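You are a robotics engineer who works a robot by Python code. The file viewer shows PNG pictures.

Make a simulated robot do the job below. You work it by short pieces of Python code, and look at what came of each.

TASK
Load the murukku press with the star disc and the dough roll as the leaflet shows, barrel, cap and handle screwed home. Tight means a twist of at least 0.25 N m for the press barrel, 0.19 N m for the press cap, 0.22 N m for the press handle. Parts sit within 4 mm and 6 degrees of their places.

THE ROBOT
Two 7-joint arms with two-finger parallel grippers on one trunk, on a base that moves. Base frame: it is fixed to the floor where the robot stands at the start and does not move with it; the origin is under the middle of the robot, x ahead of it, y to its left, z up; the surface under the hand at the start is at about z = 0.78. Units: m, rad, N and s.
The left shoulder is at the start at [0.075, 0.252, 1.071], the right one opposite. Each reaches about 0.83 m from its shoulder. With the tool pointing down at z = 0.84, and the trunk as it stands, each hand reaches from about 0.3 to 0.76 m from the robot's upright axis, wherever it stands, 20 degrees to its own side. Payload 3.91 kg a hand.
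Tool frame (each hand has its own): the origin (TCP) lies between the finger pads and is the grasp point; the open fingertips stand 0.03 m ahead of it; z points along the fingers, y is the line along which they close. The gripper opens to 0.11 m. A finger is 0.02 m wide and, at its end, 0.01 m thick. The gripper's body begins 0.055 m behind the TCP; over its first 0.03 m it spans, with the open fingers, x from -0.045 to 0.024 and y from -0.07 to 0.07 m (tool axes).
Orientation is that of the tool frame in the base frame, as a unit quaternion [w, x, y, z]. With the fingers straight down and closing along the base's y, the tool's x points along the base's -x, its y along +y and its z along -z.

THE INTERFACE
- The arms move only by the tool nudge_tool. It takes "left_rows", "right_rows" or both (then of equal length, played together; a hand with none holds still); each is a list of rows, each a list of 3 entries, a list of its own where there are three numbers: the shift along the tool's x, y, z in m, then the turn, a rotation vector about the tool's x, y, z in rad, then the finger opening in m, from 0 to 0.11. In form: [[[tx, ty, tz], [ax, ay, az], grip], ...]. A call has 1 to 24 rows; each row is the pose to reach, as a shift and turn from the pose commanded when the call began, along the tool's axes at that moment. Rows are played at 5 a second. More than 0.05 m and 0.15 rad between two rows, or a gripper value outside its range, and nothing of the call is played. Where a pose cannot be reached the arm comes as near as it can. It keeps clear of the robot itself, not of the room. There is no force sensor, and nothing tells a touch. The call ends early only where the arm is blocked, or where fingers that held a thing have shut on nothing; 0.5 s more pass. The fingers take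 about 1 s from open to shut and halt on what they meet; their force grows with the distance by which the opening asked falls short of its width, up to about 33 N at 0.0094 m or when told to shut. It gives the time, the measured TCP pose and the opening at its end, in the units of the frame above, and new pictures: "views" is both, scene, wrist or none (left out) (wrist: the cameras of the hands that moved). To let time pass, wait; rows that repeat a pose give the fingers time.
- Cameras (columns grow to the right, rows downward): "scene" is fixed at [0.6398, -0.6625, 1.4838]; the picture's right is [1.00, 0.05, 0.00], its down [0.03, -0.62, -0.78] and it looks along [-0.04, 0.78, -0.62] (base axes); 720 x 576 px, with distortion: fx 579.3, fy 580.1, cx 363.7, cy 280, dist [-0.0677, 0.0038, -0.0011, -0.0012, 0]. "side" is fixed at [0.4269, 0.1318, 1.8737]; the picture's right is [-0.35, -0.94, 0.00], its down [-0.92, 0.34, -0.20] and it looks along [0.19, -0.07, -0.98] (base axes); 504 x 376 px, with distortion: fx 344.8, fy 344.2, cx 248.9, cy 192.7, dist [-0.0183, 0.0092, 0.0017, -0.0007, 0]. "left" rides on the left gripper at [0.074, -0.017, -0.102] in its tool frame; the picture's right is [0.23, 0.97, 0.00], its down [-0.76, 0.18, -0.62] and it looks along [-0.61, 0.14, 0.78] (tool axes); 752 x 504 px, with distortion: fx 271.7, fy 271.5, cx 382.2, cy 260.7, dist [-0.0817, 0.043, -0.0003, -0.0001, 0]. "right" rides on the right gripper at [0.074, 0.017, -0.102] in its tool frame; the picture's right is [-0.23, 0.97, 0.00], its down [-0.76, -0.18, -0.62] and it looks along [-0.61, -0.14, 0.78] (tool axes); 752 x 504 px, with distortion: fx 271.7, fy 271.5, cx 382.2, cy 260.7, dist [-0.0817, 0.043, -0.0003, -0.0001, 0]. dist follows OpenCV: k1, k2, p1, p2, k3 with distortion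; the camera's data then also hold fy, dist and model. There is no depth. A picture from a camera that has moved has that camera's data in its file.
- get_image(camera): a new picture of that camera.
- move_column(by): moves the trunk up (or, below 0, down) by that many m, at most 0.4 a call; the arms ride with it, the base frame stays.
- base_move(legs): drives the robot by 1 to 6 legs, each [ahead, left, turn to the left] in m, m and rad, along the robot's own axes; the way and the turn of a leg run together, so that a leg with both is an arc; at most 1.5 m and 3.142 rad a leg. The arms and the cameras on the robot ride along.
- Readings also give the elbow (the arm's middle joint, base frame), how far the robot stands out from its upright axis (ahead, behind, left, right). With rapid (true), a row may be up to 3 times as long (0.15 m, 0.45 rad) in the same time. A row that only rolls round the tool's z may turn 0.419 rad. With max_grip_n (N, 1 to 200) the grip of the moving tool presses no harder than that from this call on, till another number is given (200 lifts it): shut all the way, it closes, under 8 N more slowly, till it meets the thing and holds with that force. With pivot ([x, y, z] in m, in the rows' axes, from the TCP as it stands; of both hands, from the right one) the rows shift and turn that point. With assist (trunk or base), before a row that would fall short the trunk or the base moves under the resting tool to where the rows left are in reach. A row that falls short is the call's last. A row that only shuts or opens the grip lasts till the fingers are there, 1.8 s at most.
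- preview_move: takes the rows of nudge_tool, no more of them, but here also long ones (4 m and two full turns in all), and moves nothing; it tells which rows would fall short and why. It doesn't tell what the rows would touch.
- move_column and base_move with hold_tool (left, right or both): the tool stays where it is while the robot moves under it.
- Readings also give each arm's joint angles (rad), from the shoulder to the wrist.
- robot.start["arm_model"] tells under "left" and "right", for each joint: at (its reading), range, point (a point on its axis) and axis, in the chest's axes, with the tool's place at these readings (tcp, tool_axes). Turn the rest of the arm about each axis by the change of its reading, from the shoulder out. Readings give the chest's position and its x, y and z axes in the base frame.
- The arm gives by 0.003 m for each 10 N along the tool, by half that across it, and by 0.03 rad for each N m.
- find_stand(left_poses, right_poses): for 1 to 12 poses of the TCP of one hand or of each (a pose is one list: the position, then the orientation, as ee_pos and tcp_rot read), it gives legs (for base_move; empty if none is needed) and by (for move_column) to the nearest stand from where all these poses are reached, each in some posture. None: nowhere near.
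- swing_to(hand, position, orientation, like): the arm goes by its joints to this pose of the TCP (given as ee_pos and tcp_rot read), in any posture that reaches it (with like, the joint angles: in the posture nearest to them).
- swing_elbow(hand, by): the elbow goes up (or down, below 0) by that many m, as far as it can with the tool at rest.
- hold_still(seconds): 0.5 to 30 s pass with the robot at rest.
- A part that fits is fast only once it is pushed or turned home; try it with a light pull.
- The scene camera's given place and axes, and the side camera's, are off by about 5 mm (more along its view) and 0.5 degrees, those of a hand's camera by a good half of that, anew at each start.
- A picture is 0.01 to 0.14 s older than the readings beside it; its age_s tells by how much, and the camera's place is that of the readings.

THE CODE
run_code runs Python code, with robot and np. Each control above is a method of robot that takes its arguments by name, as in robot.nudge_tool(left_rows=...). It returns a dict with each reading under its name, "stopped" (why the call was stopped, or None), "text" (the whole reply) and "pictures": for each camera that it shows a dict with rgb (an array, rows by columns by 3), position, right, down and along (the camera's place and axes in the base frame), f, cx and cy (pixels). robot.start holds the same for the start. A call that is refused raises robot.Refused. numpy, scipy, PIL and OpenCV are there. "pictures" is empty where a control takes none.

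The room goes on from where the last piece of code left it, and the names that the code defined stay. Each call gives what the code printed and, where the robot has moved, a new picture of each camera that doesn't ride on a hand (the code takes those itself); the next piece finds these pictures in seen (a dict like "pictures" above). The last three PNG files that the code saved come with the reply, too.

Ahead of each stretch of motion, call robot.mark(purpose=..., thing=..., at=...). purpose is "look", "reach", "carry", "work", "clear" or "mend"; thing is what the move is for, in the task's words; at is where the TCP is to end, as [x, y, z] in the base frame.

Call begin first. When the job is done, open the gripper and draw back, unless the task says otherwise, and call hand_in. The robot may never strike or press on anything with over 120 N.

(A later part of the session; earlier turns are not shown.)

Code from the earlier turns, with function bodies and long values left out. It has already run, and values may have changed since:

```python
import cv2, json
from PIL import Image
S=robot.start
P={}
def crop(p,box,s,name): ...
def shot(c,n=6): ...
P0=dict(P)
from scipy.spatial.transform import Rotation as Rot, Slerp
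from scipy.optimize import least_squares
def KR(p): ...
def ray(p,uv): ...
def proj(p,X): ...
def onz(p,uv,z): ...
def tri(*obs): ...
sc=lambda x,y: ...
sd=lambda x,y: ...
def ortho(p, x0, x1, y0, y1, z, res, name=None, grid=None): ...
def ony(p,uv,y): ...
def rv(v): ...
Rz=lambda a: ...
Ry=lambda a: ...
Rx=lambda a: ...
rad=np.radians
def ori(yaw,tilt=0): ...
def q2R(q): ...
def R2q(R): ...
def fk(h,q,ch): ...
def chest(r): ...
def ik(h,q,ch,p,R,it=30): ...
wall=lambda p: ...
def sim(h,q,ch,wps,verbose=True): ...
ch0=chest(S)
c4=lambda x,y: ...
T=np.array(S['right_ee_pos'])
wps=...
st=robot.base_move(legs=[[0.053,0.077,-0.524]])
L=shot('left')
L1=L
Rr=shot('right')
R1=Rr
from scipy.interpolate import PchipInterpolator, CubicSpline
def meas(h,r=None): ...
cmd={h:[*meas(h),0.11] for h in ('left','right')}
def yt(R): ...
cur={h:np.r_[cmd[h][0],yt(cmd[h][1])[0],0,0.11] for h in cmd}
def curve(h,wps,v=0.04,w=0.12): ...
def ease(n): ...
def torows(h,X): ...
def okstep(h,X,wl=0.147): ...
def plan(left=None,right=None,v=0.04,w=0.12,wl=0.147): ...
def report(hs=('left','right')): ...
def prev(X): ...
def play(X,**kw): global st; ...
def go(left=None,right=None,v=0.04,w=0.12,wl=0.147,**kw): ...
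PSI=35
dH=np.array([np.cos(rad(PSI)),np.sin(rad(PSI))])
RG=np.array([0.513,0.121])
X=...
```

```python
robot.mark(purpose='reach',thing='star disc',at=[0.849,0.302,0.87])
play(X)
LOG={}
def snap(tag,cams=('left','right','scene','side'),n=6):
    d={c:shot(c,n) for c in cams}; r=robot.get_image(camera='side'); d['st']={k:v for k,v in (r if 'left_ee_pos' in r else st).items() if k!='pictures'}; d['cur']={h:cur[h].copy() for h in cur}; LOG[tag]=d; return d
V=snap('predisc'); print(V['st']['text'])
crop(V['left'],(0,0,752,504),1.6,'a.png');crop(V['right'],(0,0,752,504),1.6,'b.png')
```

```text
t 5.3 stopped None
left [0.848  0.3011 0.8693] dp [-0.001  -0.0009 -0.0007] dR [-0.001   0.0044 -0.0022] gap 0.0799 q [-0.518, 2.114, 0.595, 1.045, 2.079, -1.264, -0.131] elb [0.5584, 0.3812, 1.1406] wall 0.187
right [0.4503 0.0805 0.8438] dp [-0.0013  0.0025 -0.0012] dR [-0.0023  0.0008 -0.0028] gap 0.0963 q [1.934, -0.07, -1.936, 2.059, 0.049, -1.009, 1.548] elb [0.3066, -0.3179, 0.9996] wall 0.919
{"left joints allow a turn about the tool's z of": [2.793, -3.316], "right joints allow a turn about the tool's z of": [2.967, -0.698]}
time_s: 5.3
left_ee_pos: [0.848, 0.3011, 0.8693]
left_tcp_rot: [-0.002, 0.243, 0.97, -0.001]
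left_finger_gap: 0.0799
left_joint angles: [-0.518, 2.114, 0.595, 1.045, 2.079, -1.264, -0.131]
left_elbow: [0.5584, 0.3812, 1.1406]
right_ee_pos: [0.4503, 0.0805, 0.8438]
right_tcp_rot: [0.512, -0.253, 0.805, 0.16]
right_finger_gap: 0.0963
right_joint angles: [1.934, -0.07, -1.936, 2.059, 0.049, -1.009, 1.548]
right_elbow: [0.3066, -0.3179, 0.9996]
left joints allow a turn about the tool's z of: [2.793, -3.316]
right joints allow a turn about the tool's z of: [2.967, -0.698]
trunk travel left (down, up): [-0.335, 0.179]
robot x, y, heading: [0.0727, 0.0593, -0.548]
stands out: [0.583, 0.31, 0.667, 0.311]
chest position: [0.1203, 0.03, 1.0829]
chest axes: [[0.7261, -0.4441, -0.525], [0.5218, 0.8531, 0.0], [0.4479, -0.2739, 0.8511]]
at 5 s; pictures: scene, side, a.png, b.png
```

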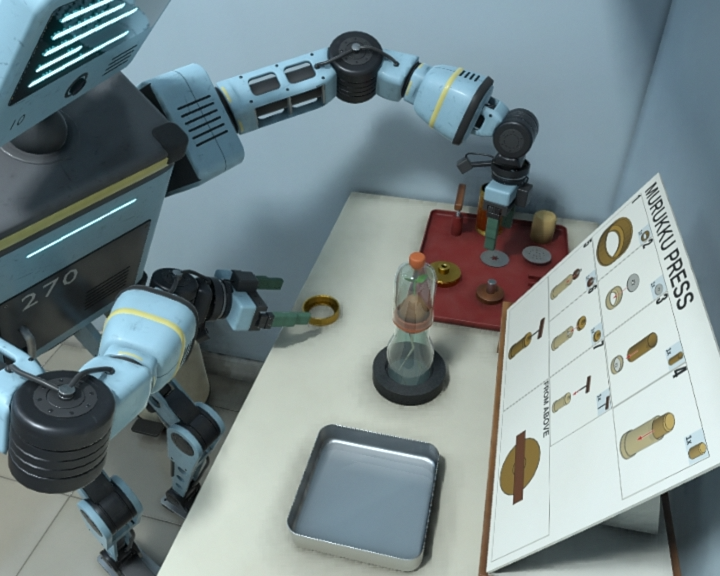

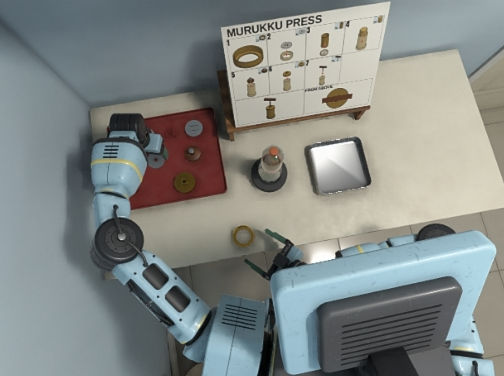

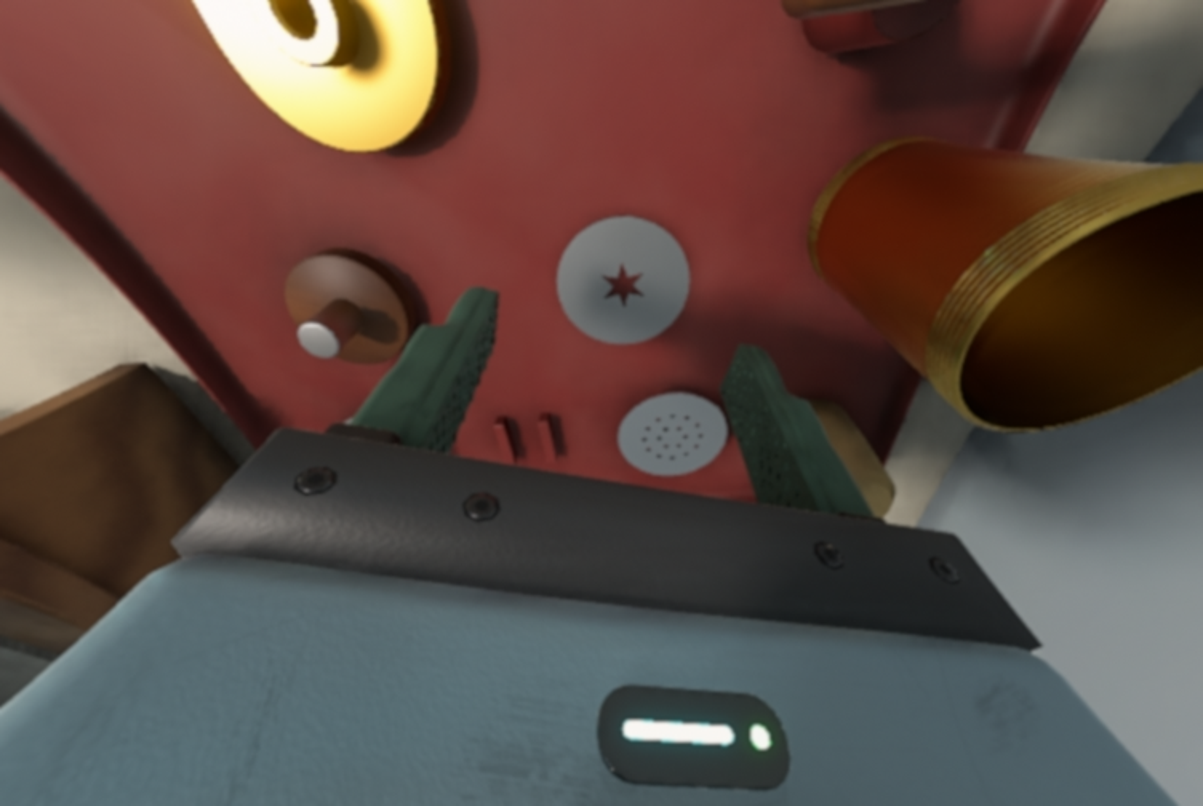

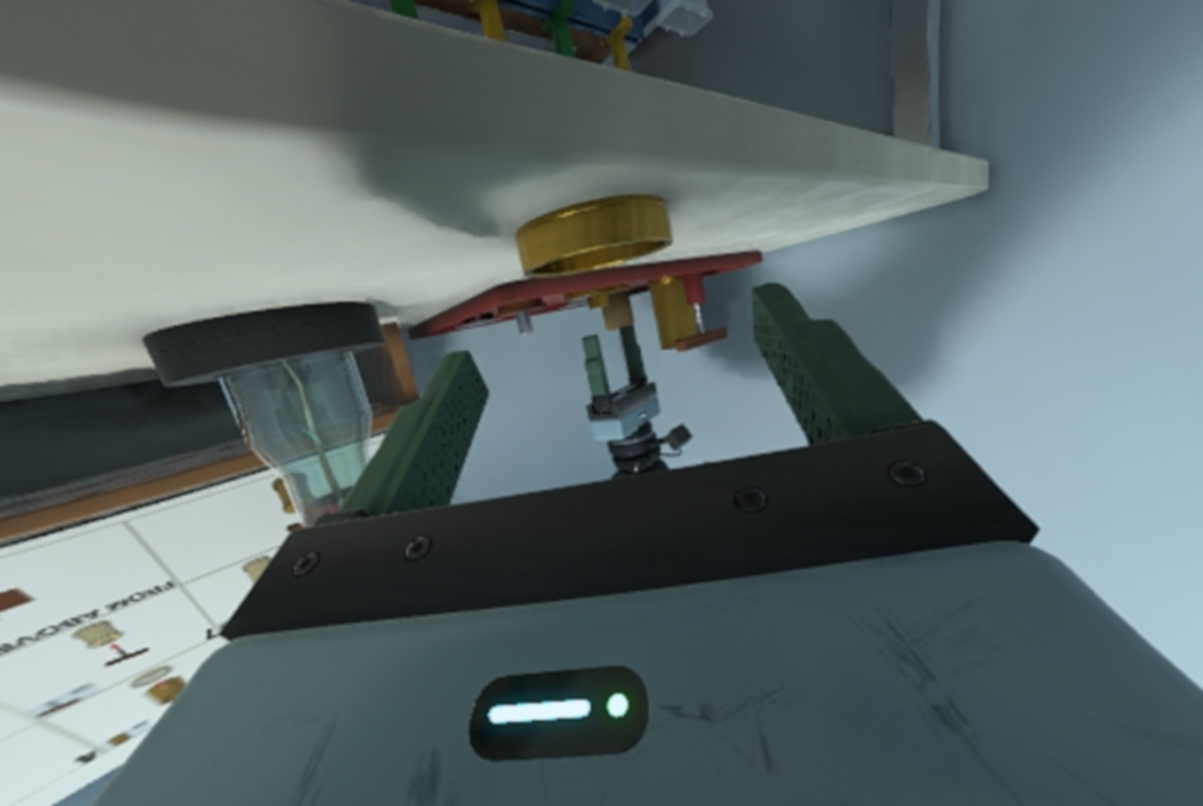

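```python
from scipy.ndimage import map_coordinates, gaussian_filter
def play(X,**kw):
    global st
    st=robot.nudge_tool(**{h+'_rows':torows(h,X[h]) for h in X},**kw)
    for h in X:
        cur[h]=np.array(X[h][-1]); cmd[h]=[cur[h][:3].copy(),ori(*cur[h][3:5]),cur[h][5]]
    report(list(X))
    extra=[k for k in st if k not in S and 'allow a turn' not in k]
    if st['stopped'] or extra: print({k:st[k] for k in extra})
def circ(c,r,a=None):
    a=np.linspace(0,2*np.pi,73) if a is None else a
    return np.c_[c[0]+r*np.cos(a),c[1]+r*np.sin(a),np.full(len(a),c[2])]
def show(p,box,s,name=None,curves=(),pts=(),gain=1,ticks=True):
    x0,y0,x1,y1=[int(v) for v in box]
    im=np.array(Image.fromarray(p['rgb']).crop((x0,y0,x1,y1)).resize((int((x1-x0)*s),int((y1-y0)*s)),Image.BICUBIC))
    if gain!=1: im=(255*(im/255.)**(1/gain)).astype(np.uint8)
    f=lambda u:np.clip(np.round(((np.asarray(u)-[x0,y0]+.5)*s-.5)*16),-1e6,1e6).astype(np.int32)
    cols=[(0,255,255),(255,0,255),(0,255,0),(255,255,255),(80,120,255),(255,128,0)]
    for i,c in enumerate(curves): cv2.polylines(im,[f(proj(p,c))],False,cols[i%6],1,cv2.LINE_AA,4)
    for u in pts: cv2.circle(im,tuple(int(v) for v in f(u)),24,(0,255,0),-1,cv2.LINE_AA,4)
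    if ticks:
        stp=10 if s>=5 else 20 if s>=2.5 else 50
        for x in range(-(-x0//stp)*stp,x1,stp): X_=int((x-x0+.5)*s); cv2.line(im,(X_,0),(X_,6),(255,255,0)); cv2.putText(im,str(x),(X_-12,18),0,.38,(255,255,0))
        for y in range(-(-y0//stp)*stp,y1,stp): Y_=int((y-y0+.5)*s); cv2.line(im,(0,Y_),(6,Y_),(255,255,0)); cv2.putText(im,str(y),(8,Y_+4),0,.38,(255,255,0))
    if name: Image.fromarray(im).save(name)
    return im
def edges(p,c,r,a0=0,a1=360,n=60,W=3,minG=3):
    a=rad(np.linspace(a0,a1,n,endpoint=False)); u=proj(p,circ(c,r,a)); t=proj(p,circ(c,r,a+.01))-u
    nrm=np.c_[t[:,1],-t[:,0]]; nrm/=np.linalg.norm(nrm,axis=1)[:,None]
    s=np.arange(-W,W+.01,.1); im=p['rgb'].astype(float); H_,W_=im.shape[:2]
    Q=u[:,None]+s[None,:,None]*nrm[:,None]
    v=np.stack([map_coordinates(gaussian_filter(im[...,k],.6),[Q[...,1],Q[...,0]],order=3,mode='nearest') for k in range(3)],-1)
    g=np.linalg.norm(np.gradient(v,.1,axis=1),axis=2); k=g.argmax(1); E=Q[np.arange(n),k]
    ok=(k>0)&(k<len(s)-1)&(g.max(1)>minG)&(E[:,0]>2)&(E[:,0]<W_-3)&(E[:,1]>2)&(E[:,1]<H_-3)
    return E[ok]
def cres(p,E,c,r):
    a=np.linspace(0,2*np.pi,361); U=proj(p,circ(c,r,a)); k=np.linalg.norm(E[:,None]-U[None,:-1],axis=2).argmin(1)
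    t=U[k+1]-U[k]; t/=np.linalg.norm(t,axis=1)[:,None]; d=E-U[k]; return d[:,0]*t[:,1]-d[:,1]*t[:,0]
def fitc(p,c,r,fixr=False,W=4,**kw):
    c=np.array(c,float)
    for w in (W,2.5,1.5):
        E=edges(p,c,r,W=w,**kw)
        if fixr: o=least_squares(lambda x:cres(p,E,x,r),c,loss='cauchy',f_scale=.4,x_scale=.001); c=o.x
        else: o=least_squares(lambda x:cres(p,E,[x[0],x[1],c[2]],x[2]),[c[0],c[1],r],loss='cauchy',f_scale=.4,x_scale=.001); c[:2]=o.x[:2]; r=o.x[2]
    return c,r,E,float(np.median(abs(o.fun)))
L2=V['left'];R2=V['right']; f16=lambda x,y:(x/1.6-.5,y/1.6-.5)
for nm,p,uv in [('L2',L2,f16(623,284)),('scene',P0['scene'],sc(568,559)),('side',P0['side'],sd(527,518))]:
    c,r,E,e=fitc(p,onz(p,uv,.784),.0285); print('star',nm,c,r,e)
for nm,p,uv in [('L2',L2,f16(672,436)),('scene',P0['scene'],sc(820,538)),('side',P0['side'],sd(447,332))]:
    c,r,E,e=fitc(p,onz(p,uv,.792),.0285); print('sev',nm,c,r,e)
print('piston',tri((L2,f16(318,340)),(L1,f16(684,404))))
show(L2,(150,110,500,300),3.6,'a.png');show(L1,(340,100,670,320),4,'b.png');show(R2,(290,100,490,230),6,'c.png');
```

```text
star L2 [0.8469 0.3055 0.784 ] 0.029734858729610947 0.09754161650227418
star scene [0.8549 0.3044 0.784 ] 0.029120446165411713 0.09621385710296854
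star side [0.851  0.3028 0.784 ] 0.02928240064466232 0.09260175179618699
sev L2 [0.9345 0.3114 0.792 ] 0.03008622796964914 0.101370650560977
sev scene [0.9407 0.3106 0.792 ] 0.02961749890890293 0.10199349802180101
sev side [0.9369 0.3087 0.792 ] 0.029558516290584636 0.06475324279063499
piston (array([0.8217, 0.1837, 0.8185]), [0.0006, 0.0006])
at 5 s; pictures: a.png, b.png, c.png
```

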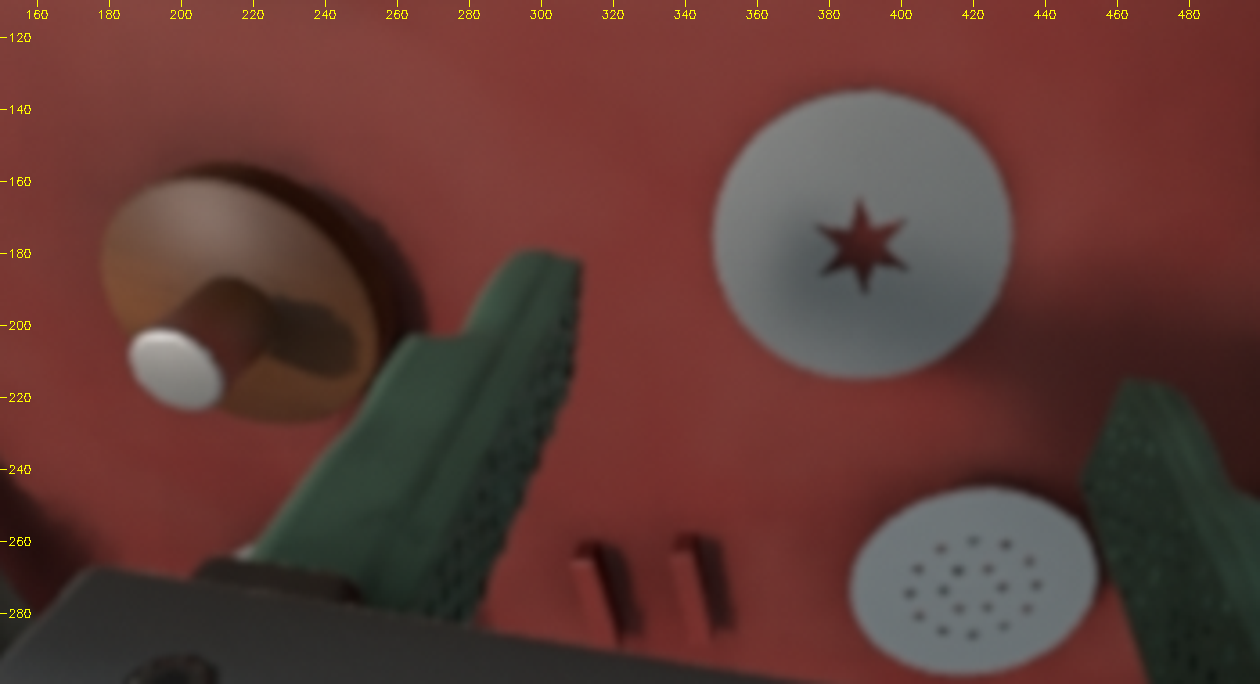

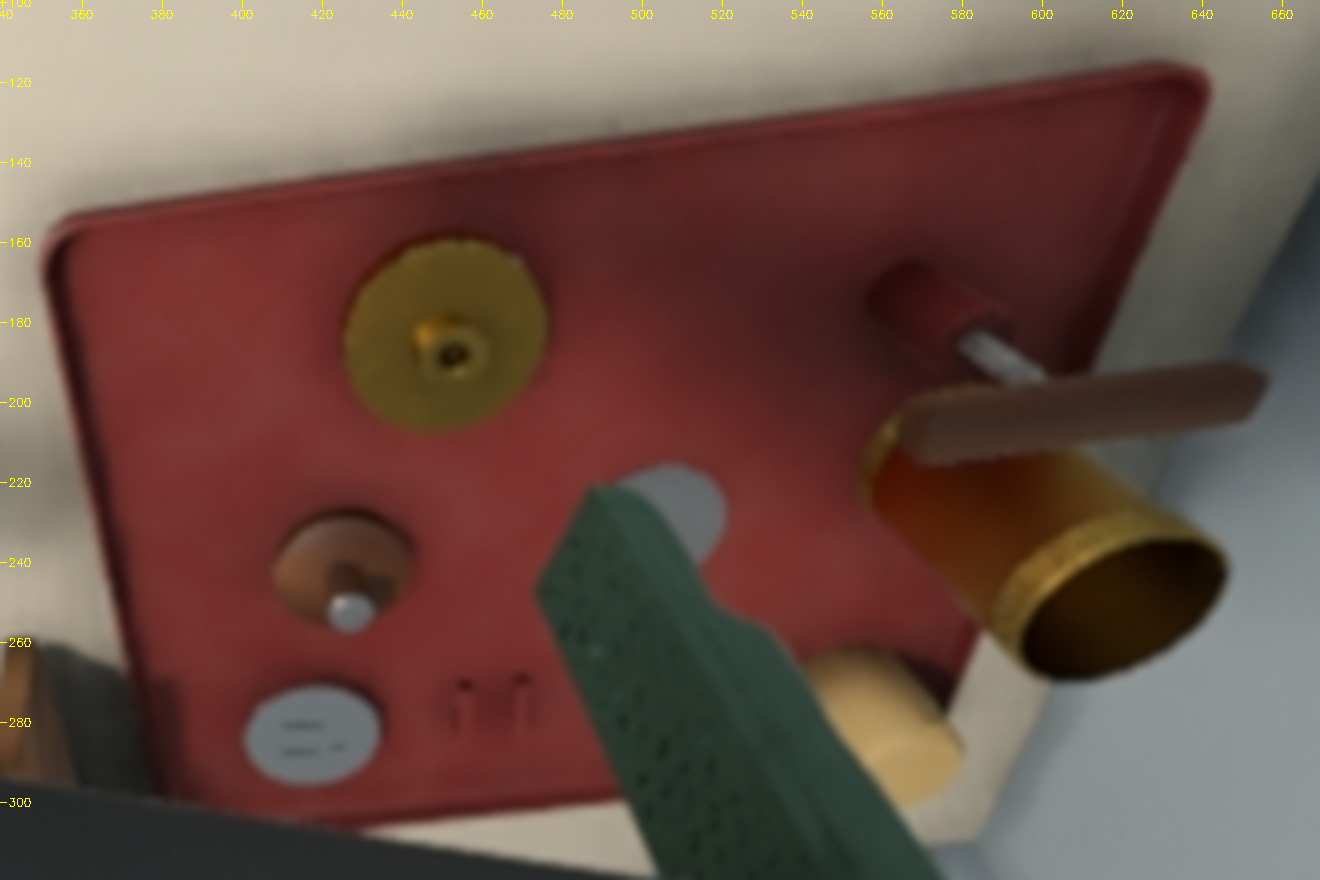

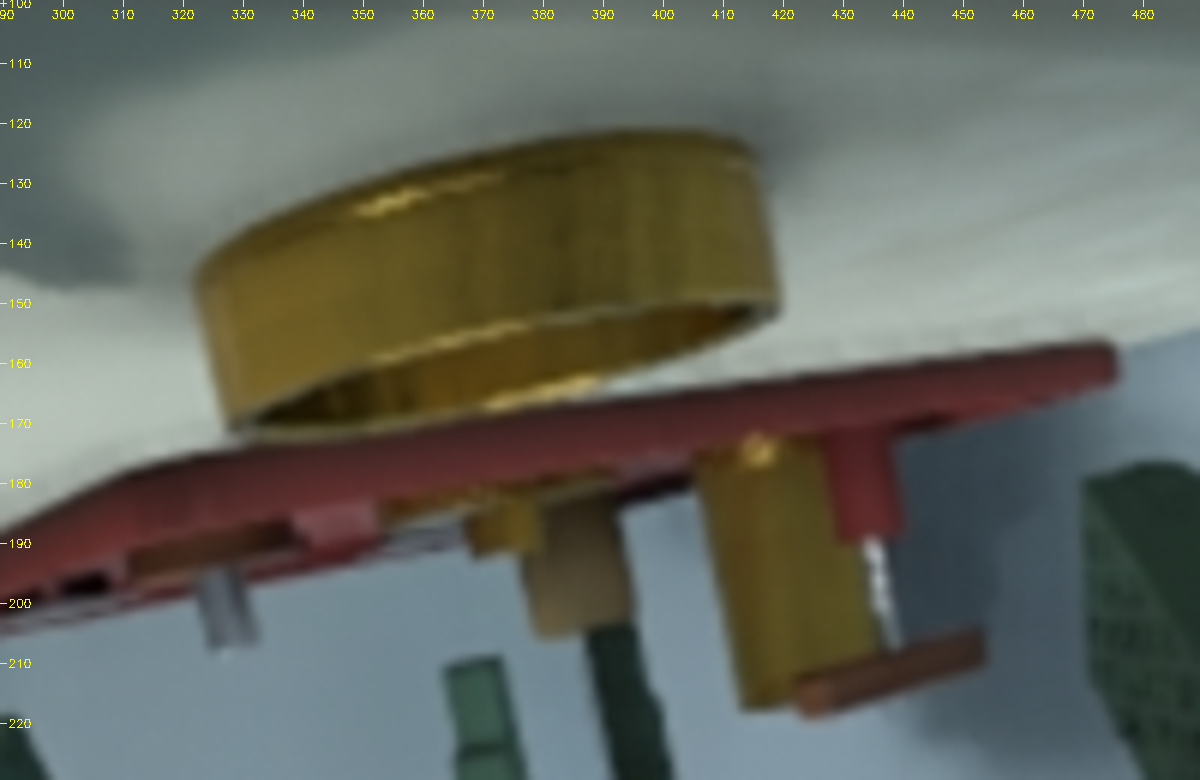

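```python
def intool(p,h,r):
    tp,tR=meas(h,r); q=dict(p); q['position']=tR.T@(p['position']-tp)
    for k in('right','down','along'): q[k]=tR.T@p[k]
    return q
LT=intool(L2,'left',V['st']); print({k:LT[k] for k in('position','right','down','along')})
LT0=intool(P0['left'],'left',S); print({k:LT0[k] for k in('position','right','down','along')})
RT=intool(R2,'right',V['st']); print({k:RT[k] for k in('position','right','down','along')})
for uv in [(488.5,220.5),(473.5,247),(462,215),(450,242),(311.5,182.5),(309,212)]: print(uv,onz(LT,uv,.03))
def fing(g,z0=-.04):
    return [np.array([[.01,s*g/2,z0],[.01,s*g/2,.03],[-.01,s*g/2,.03],[-.01,s*g/2,z0]]) for s in(-1,1)]
a=show(LT,(240,165,330,290),7,None,fing(.08),gain=1.5);b=show(LT,(430,200,520,325),7,None,fing(.08),gain=1.5);Image.fromarray(np.hstack([a,b])).save('a.png')
LTa=dict(LT,rgb=P0['left']['rgb'])
a=show(LTa,(210,160,300,285),7,None,fing(.11),gain=1.5);b=show(LTa,(455,205,545,330),7,None,fing(.11),gain=1.5);Image.fromarray(np.hstack([a,b])).save('b.png')
RTa=dict(RT,rgb=P0['right']['rgb'])
a=show(RTa,(220,205,310,330),7,None,fing(.11),gain=1.5);b=show(RTa,(465,160,555,285),7,None,fing(.11),gain=1.5);Image.fromarray(np.hstack([a,b])).save('c.png')
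```

```text
{'position': array([ 0.0741, -0.0184, -0.1029]), 'right': array([ 0.2281,  0.9737, -0.0016]), 'down': array([-0.7613,  0.1773, -0.6237]), 'along': array([-0.6071,  0.1434,  0.7816])}
{'position': array([ 0.074 , -0.0181, -0.1032]), 'right': array([ 0.2252,  0.9744, -0.0005]), 'down': array([-0.7613,  0.1756, -0.6243]), 'along': array([-0.6081,  0.1411,  0.7812])}
{'position': array([ 0.0731,  0.0189, -0.1021]), 'right': array([-0.228 ,  0.9737, -0.0007]), 'down': array([-0.7613, -0.1787, -0.6233]), 'along': array([-0.607 , -0.1415,  0.7819])}
(488.5, 220.5) [0.013 0.058 0.03 ]
(473.5, 247) [-0.0062  0.0575  0.03  ]
(462, 215) [0.0127 0.0418 0.03  ]
(450, 242) [-0.006   0.0421  0.03  ]
(311.5, 182.5) [ 0.0127 -0.0411  0.03  ]
(309, 212) [-0.0048 -0.0412  0.03  ]
at 5 s; pictures: a.png, b.png, c.png
```

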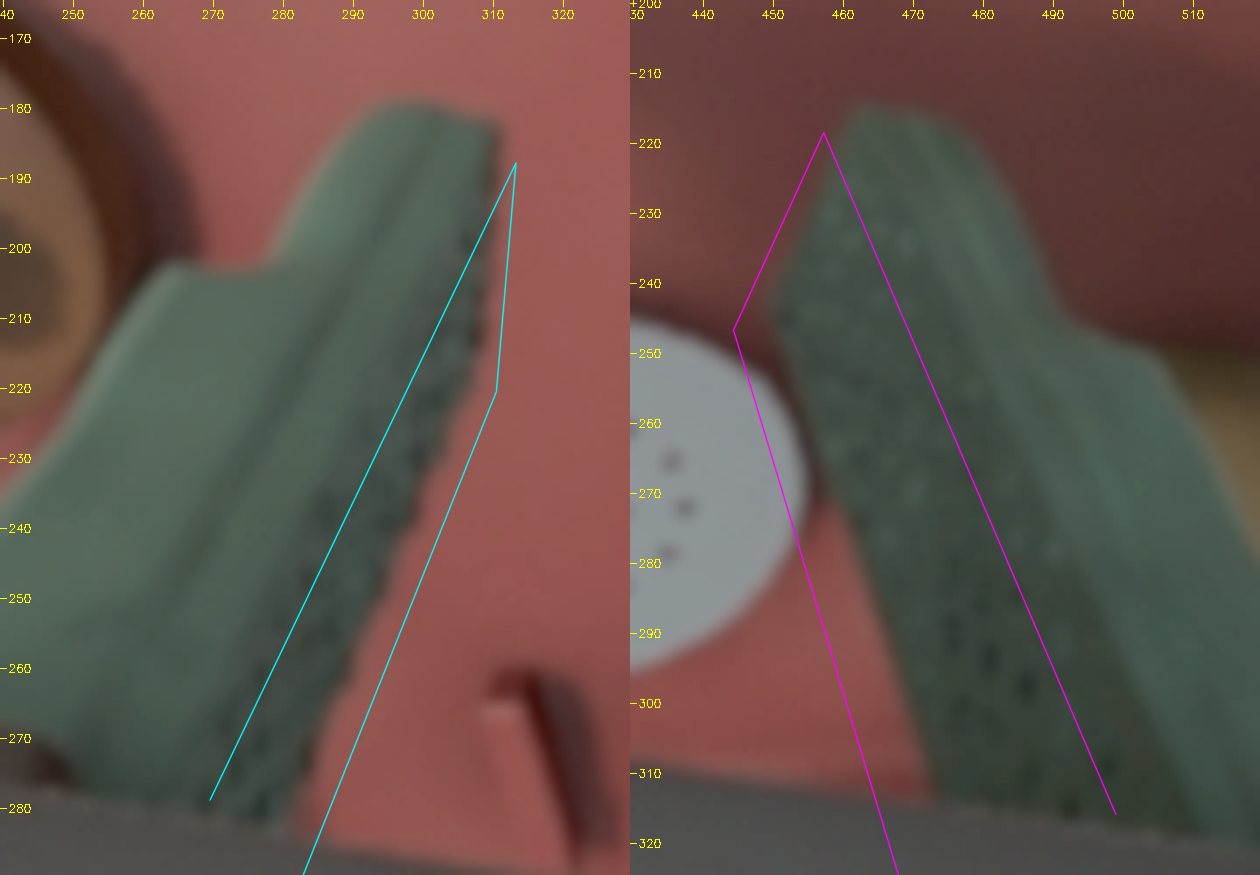

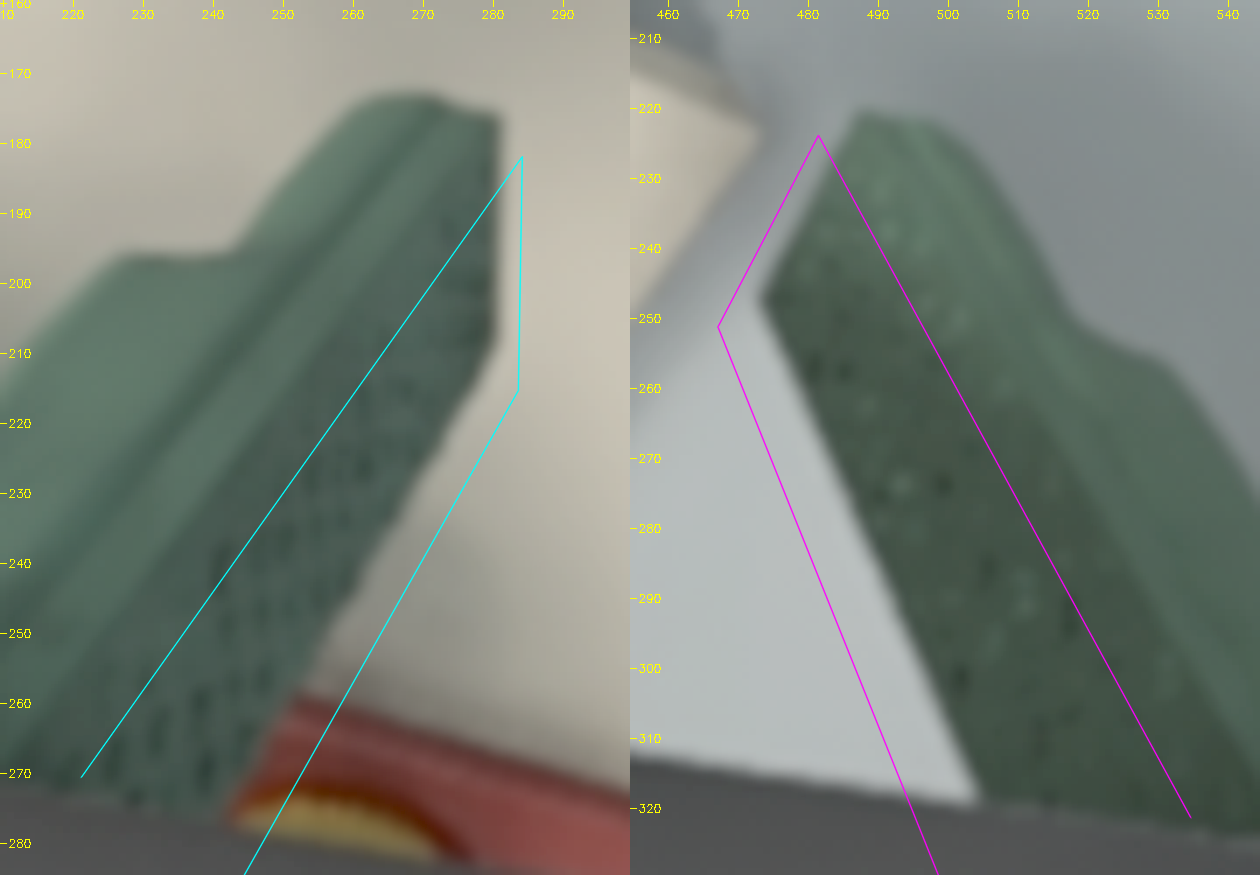

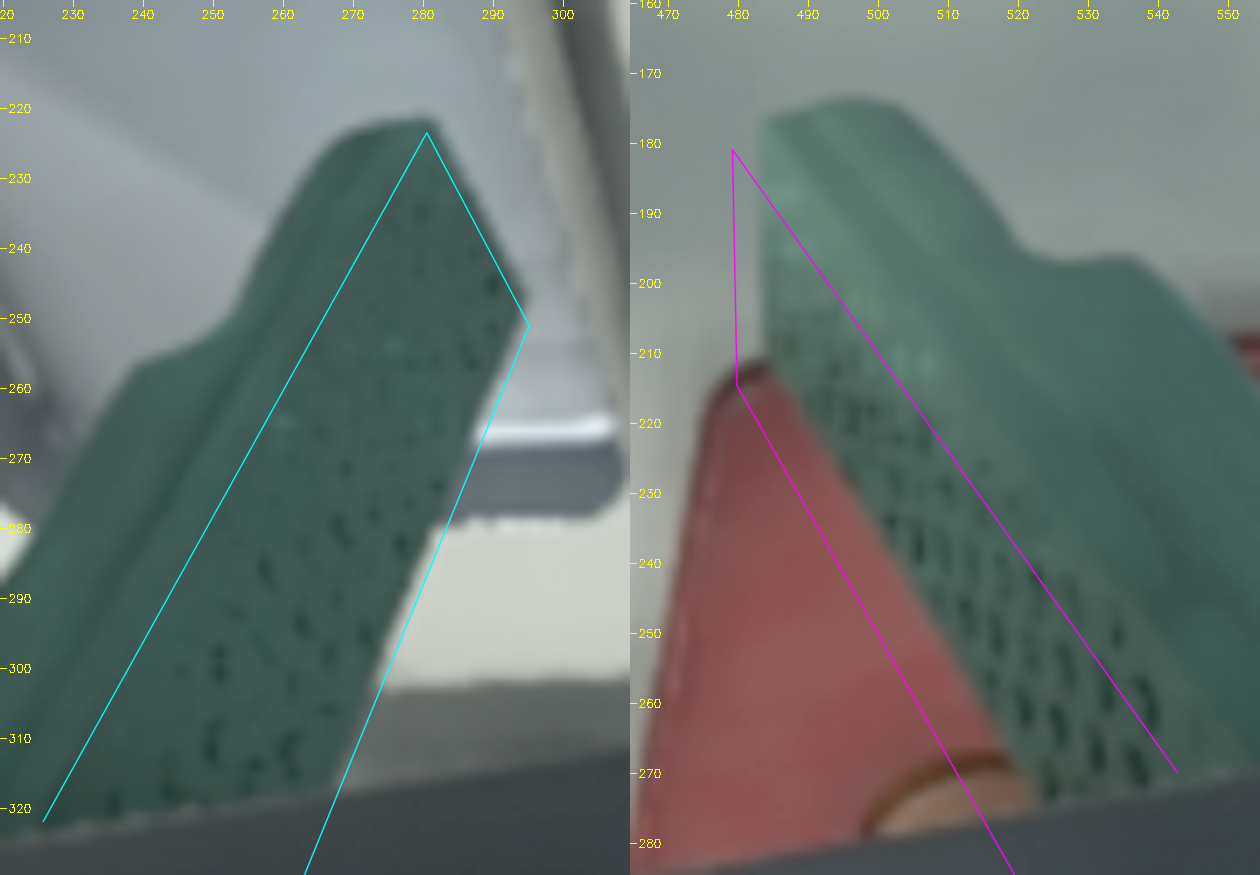

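```python
for p,h,r in [(P0['left'],'left',S),(L1,'left',{'left_ee_pos':[0.6419,0.1734,1.0404],'left_tcp_rot':[0.001,0.27,0.963,0.001]}),(L2,'left',V['st']),(P0['right'],'right',S),(R1,'right',{'right_ee_pos':[0.4982,-0.1989,1.0656],'right_tcp_rot':[0,0.27,0.963,0]}),(R2,'right',V['st'])]:
    q=intool(p,h,r); print(h,q['position'],q['along'],q['right'])
def mount(h):
    s=1 if h=='left' else -1
    r=np.array([s*.2272,.9738,0]); r/=np.linalg.norm(r); a=np.array([-.6238*r[1],.6238*r[0],.7816]); a/=np.linalg.norm(a)
    return (np.array([.074,-.0183,-.103]) if h=='left' else np.array([.0738,.0194,-.1021])),np.array([r,np.cross(a,r),a])
def toolof(p,h):
    mp,mR=mount(h); R=Rot.from_matrix(KR(p)[1].T@mR).as_matrix(); return p['position']-R@mp,R
def toolcam(h,p):
    mp,mR=mount(h); return dict(p,position=mp,right=mR[0],down=mR[1],along=mR[2])
def corr(p,x):
    R=KR(p)[1]; R2_=rv(x[3:6])@R
    return dict(p,position=p['position']+R.T@x[:3],right=R2_[0],down=R2_[1],along=R2_[2])
# circle observations: name, cam, picture, edge points
COBS=[];CI={}
def addc(name,cam,p,c,r,**kw):
    c,r,E,e=fitc(p,c,r,**kw); res=cres(p,E,c,r); E=E[abs(res)<.7]
    COBS.append((name,cam,p,E)); CI.setdefault(name,np.r_[c,r]); print(name,cam,c,round(r,4),len(E),round(e,2)); return E
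addc('star','left',L2,[.8469,.3055,.784],.0297);addc('star','scene',P0['scene'],[.8549,.3044,.784],.029);addc('star','side',P0['side'],[.851,.3028,.784],.029)
addc('sev','left',L2,[.9345,.3114,.792],.03);addc('sev','scene',P0['scene'],[.9407,.3106,.792],.0296);addc('sev','side',P0['side'],[.9369,.3087,.792],.0296)
addc('rib','left',L1,onz(L1,(417.5,283.5),.792),.03);addc('rib','side',P0['side'],onz(P0['side'],sd(831,265),.792),.0296)
addc('ptop','left',L2,onz(L2,(198.5,212.3),.818),.009);addc('ptop','left',L1,onz(L1,(427,252.3),.818),.009,W=2);addc('ptop','scene',P0['scene'],onz(P0['scene'],sc(553,701),.818),.009,W=2)
E=addc('star','left',L1,[.846,.306,.784],.0297,a0=20,a1=205)
show(L1,(470,200,540,260),10,'a.png',pts=E)
show(P0['left'],(110,100,210,190),9,'b.png')
show(L2,(480,70,752,290),4.5,'c.png');
```

```text
left [ 0.074  -0.0181 -0.1032] [-0.6081  0.1411  0.7812] [ 0.2252  0.9744 -0.0005]
left [ 0.0744 -0.0182 -0.1037] [-0.6071  0.1394  0.7823] [0.2254 0.9742 0.0014]
left [ 0.0741 -0.0184 -0.1029] [-0.6071  0.1434  0.7816] [ 0.2281  0.9737 -0.0016]
right [ 0.0744  0.0201 -0.1021] [-0.6062 -0.1437  0.7822] [-0.2272  0.9739  0.0028]
right [ 0.0763  0.0185 -0.1037] [-0.6068 -0.1422  0.7821] [-0.2289  0.9735 -0.0007]
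right [ 0.0731  0.0189 -0.1021] [-0.607  -0.1415  0.7819] [-0.228   0.9737 -0.0007]
star left [0.8469 0.3056 0.784 ] 0.0297 60 0.1
star scene [0.8549 0.3044 0.784 ] 0.0291 60 0.05
star side [0.851  0.3028 0.784 ] 0.0293 60 0.1
sev left [0.9345 0.3114 0.792 ] 0.0301 60 0.1
sev scene [0.9407 0.3106 0.792 ] 0.0296 60 0.11
sev side [0.9369 0.3086 0.792 ] 0.0296 60 0.07
rib left [0.9062 0.1515 0.792 ] 0.03 60 0.1
rib side [0.909 0.15  0.792] 0.0295 60 0.01
ptop left [0.8228 0.1825 0.818 ] 0.008 60 0.11
ptop left [0.8229 0.184  0.818 ] 0.0083 60 0.11
ptop scene [0.8304 0.1828 0.818 ] 0.008 60 0.1
star left [0.8472 0.3053 0.784 ] 0.0296 55 0.09
at 5 s; pictures: a.png, b.png, c.png
```

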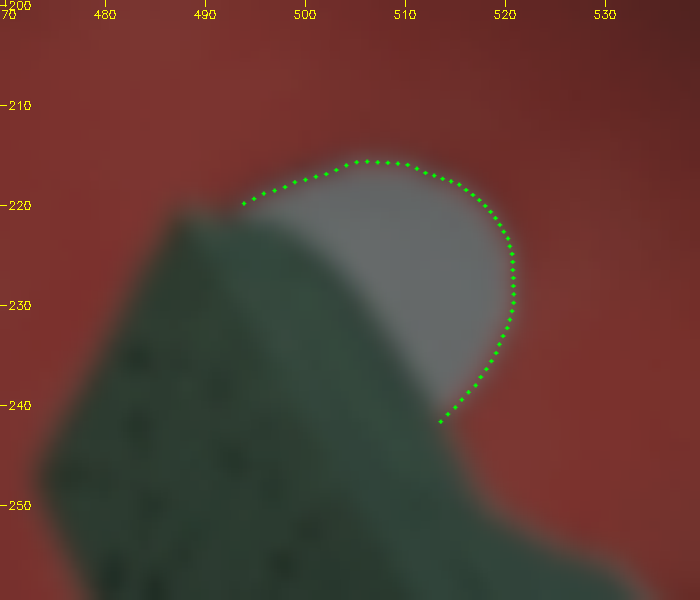

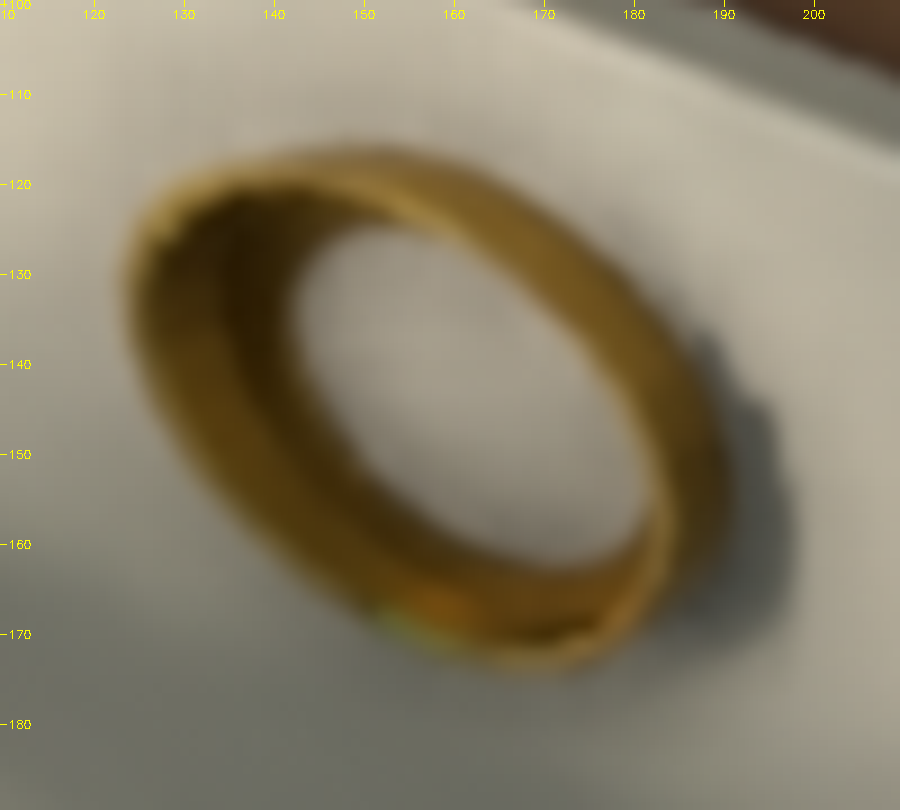

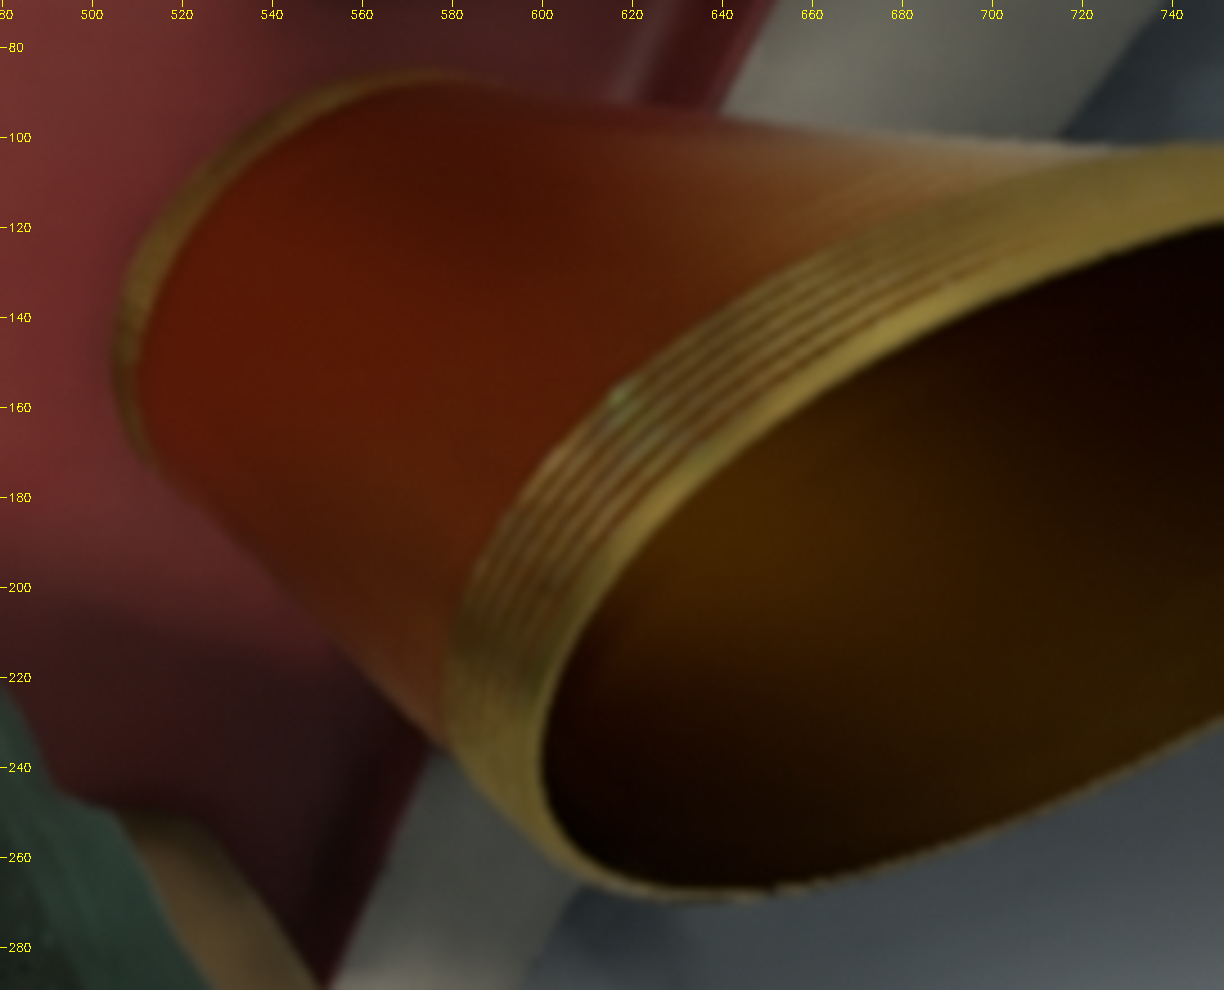

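```python
def head(p,c): return np.degrees(np.arctan2(c[1]-p['position'][1],c[0]-p['position'][0]))
def addfix(name,cam,p,c,r,a0,a1,W=3,n=40):
    E=edges(p,c,r,a0=a0,a1=a1,W=W,n=n)
    o=least_squares(lambda x:np.r_[cres(p,E,[x[0],x[1],c[2]],x[2]),(x-[c[0],c[1],r])/.004],[c[0],c[1],r],loss='cauchy',f_scale=.4,x_scale=.001)
    E=E[abs(o.fun[:-3])<.6]; COBS.append((name,cam,p,E)); CI.setdefault(name,np.r_[c,r]); print(name,cam,o.x,len(E)); return E
ims=[]
for cam,p,c0,box in [('left',P0['left'],[.511,.121],(110,100,210,190)),('right',P0['right'],[.5086,.1216],(430,65,530,155)),('scene',P0['scene'],[.5188,.12],(270,265,370,355)),('right',R2,[.510,.122],(320,100,420,190)),('left',L1,[.511,.121],(240,0,340,90)),('side',P0['side'],[.5144,.1193],(195,190,295,280))]:
    hd=head(p,c0)
    ims.append(show(p,box,4.5,None,[circ([*c0,.798],.0335),circ([*c0,.780],.0335),circ([*c0,.781],.0235)]))
Image.fromarray(np.vstack([np.hstack(ims[:3]),np.hstack(ims[3:])])).save('a.png')
E1=addc('btop','left',L1,onz(L1,(619,252),.882),.028); 
E2=addc('btop','left',L2,CI['btop'][:3],.028,W=8)
E3=addc('btop','scene',P0['scene'],onz(P0['scene'],sc(570,146),.882),.028,W=2)
show(L2,(480,70,752,290),3,'b.png',pts=E2);show(L1,(570,210,660,280),8,'c.png',pts=E1);
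```

```text
btop left [0.8495 0.4175 0.882 ] 0.0283 59 0.2
btop left [0.849  0.4197 0.882 ] 0.0293 40 0.1
btop scene [0.856  0.4151 0.882 ] 0.0282 60 0.1
at 5 s; pictures: a.png, b.png, c.png
```

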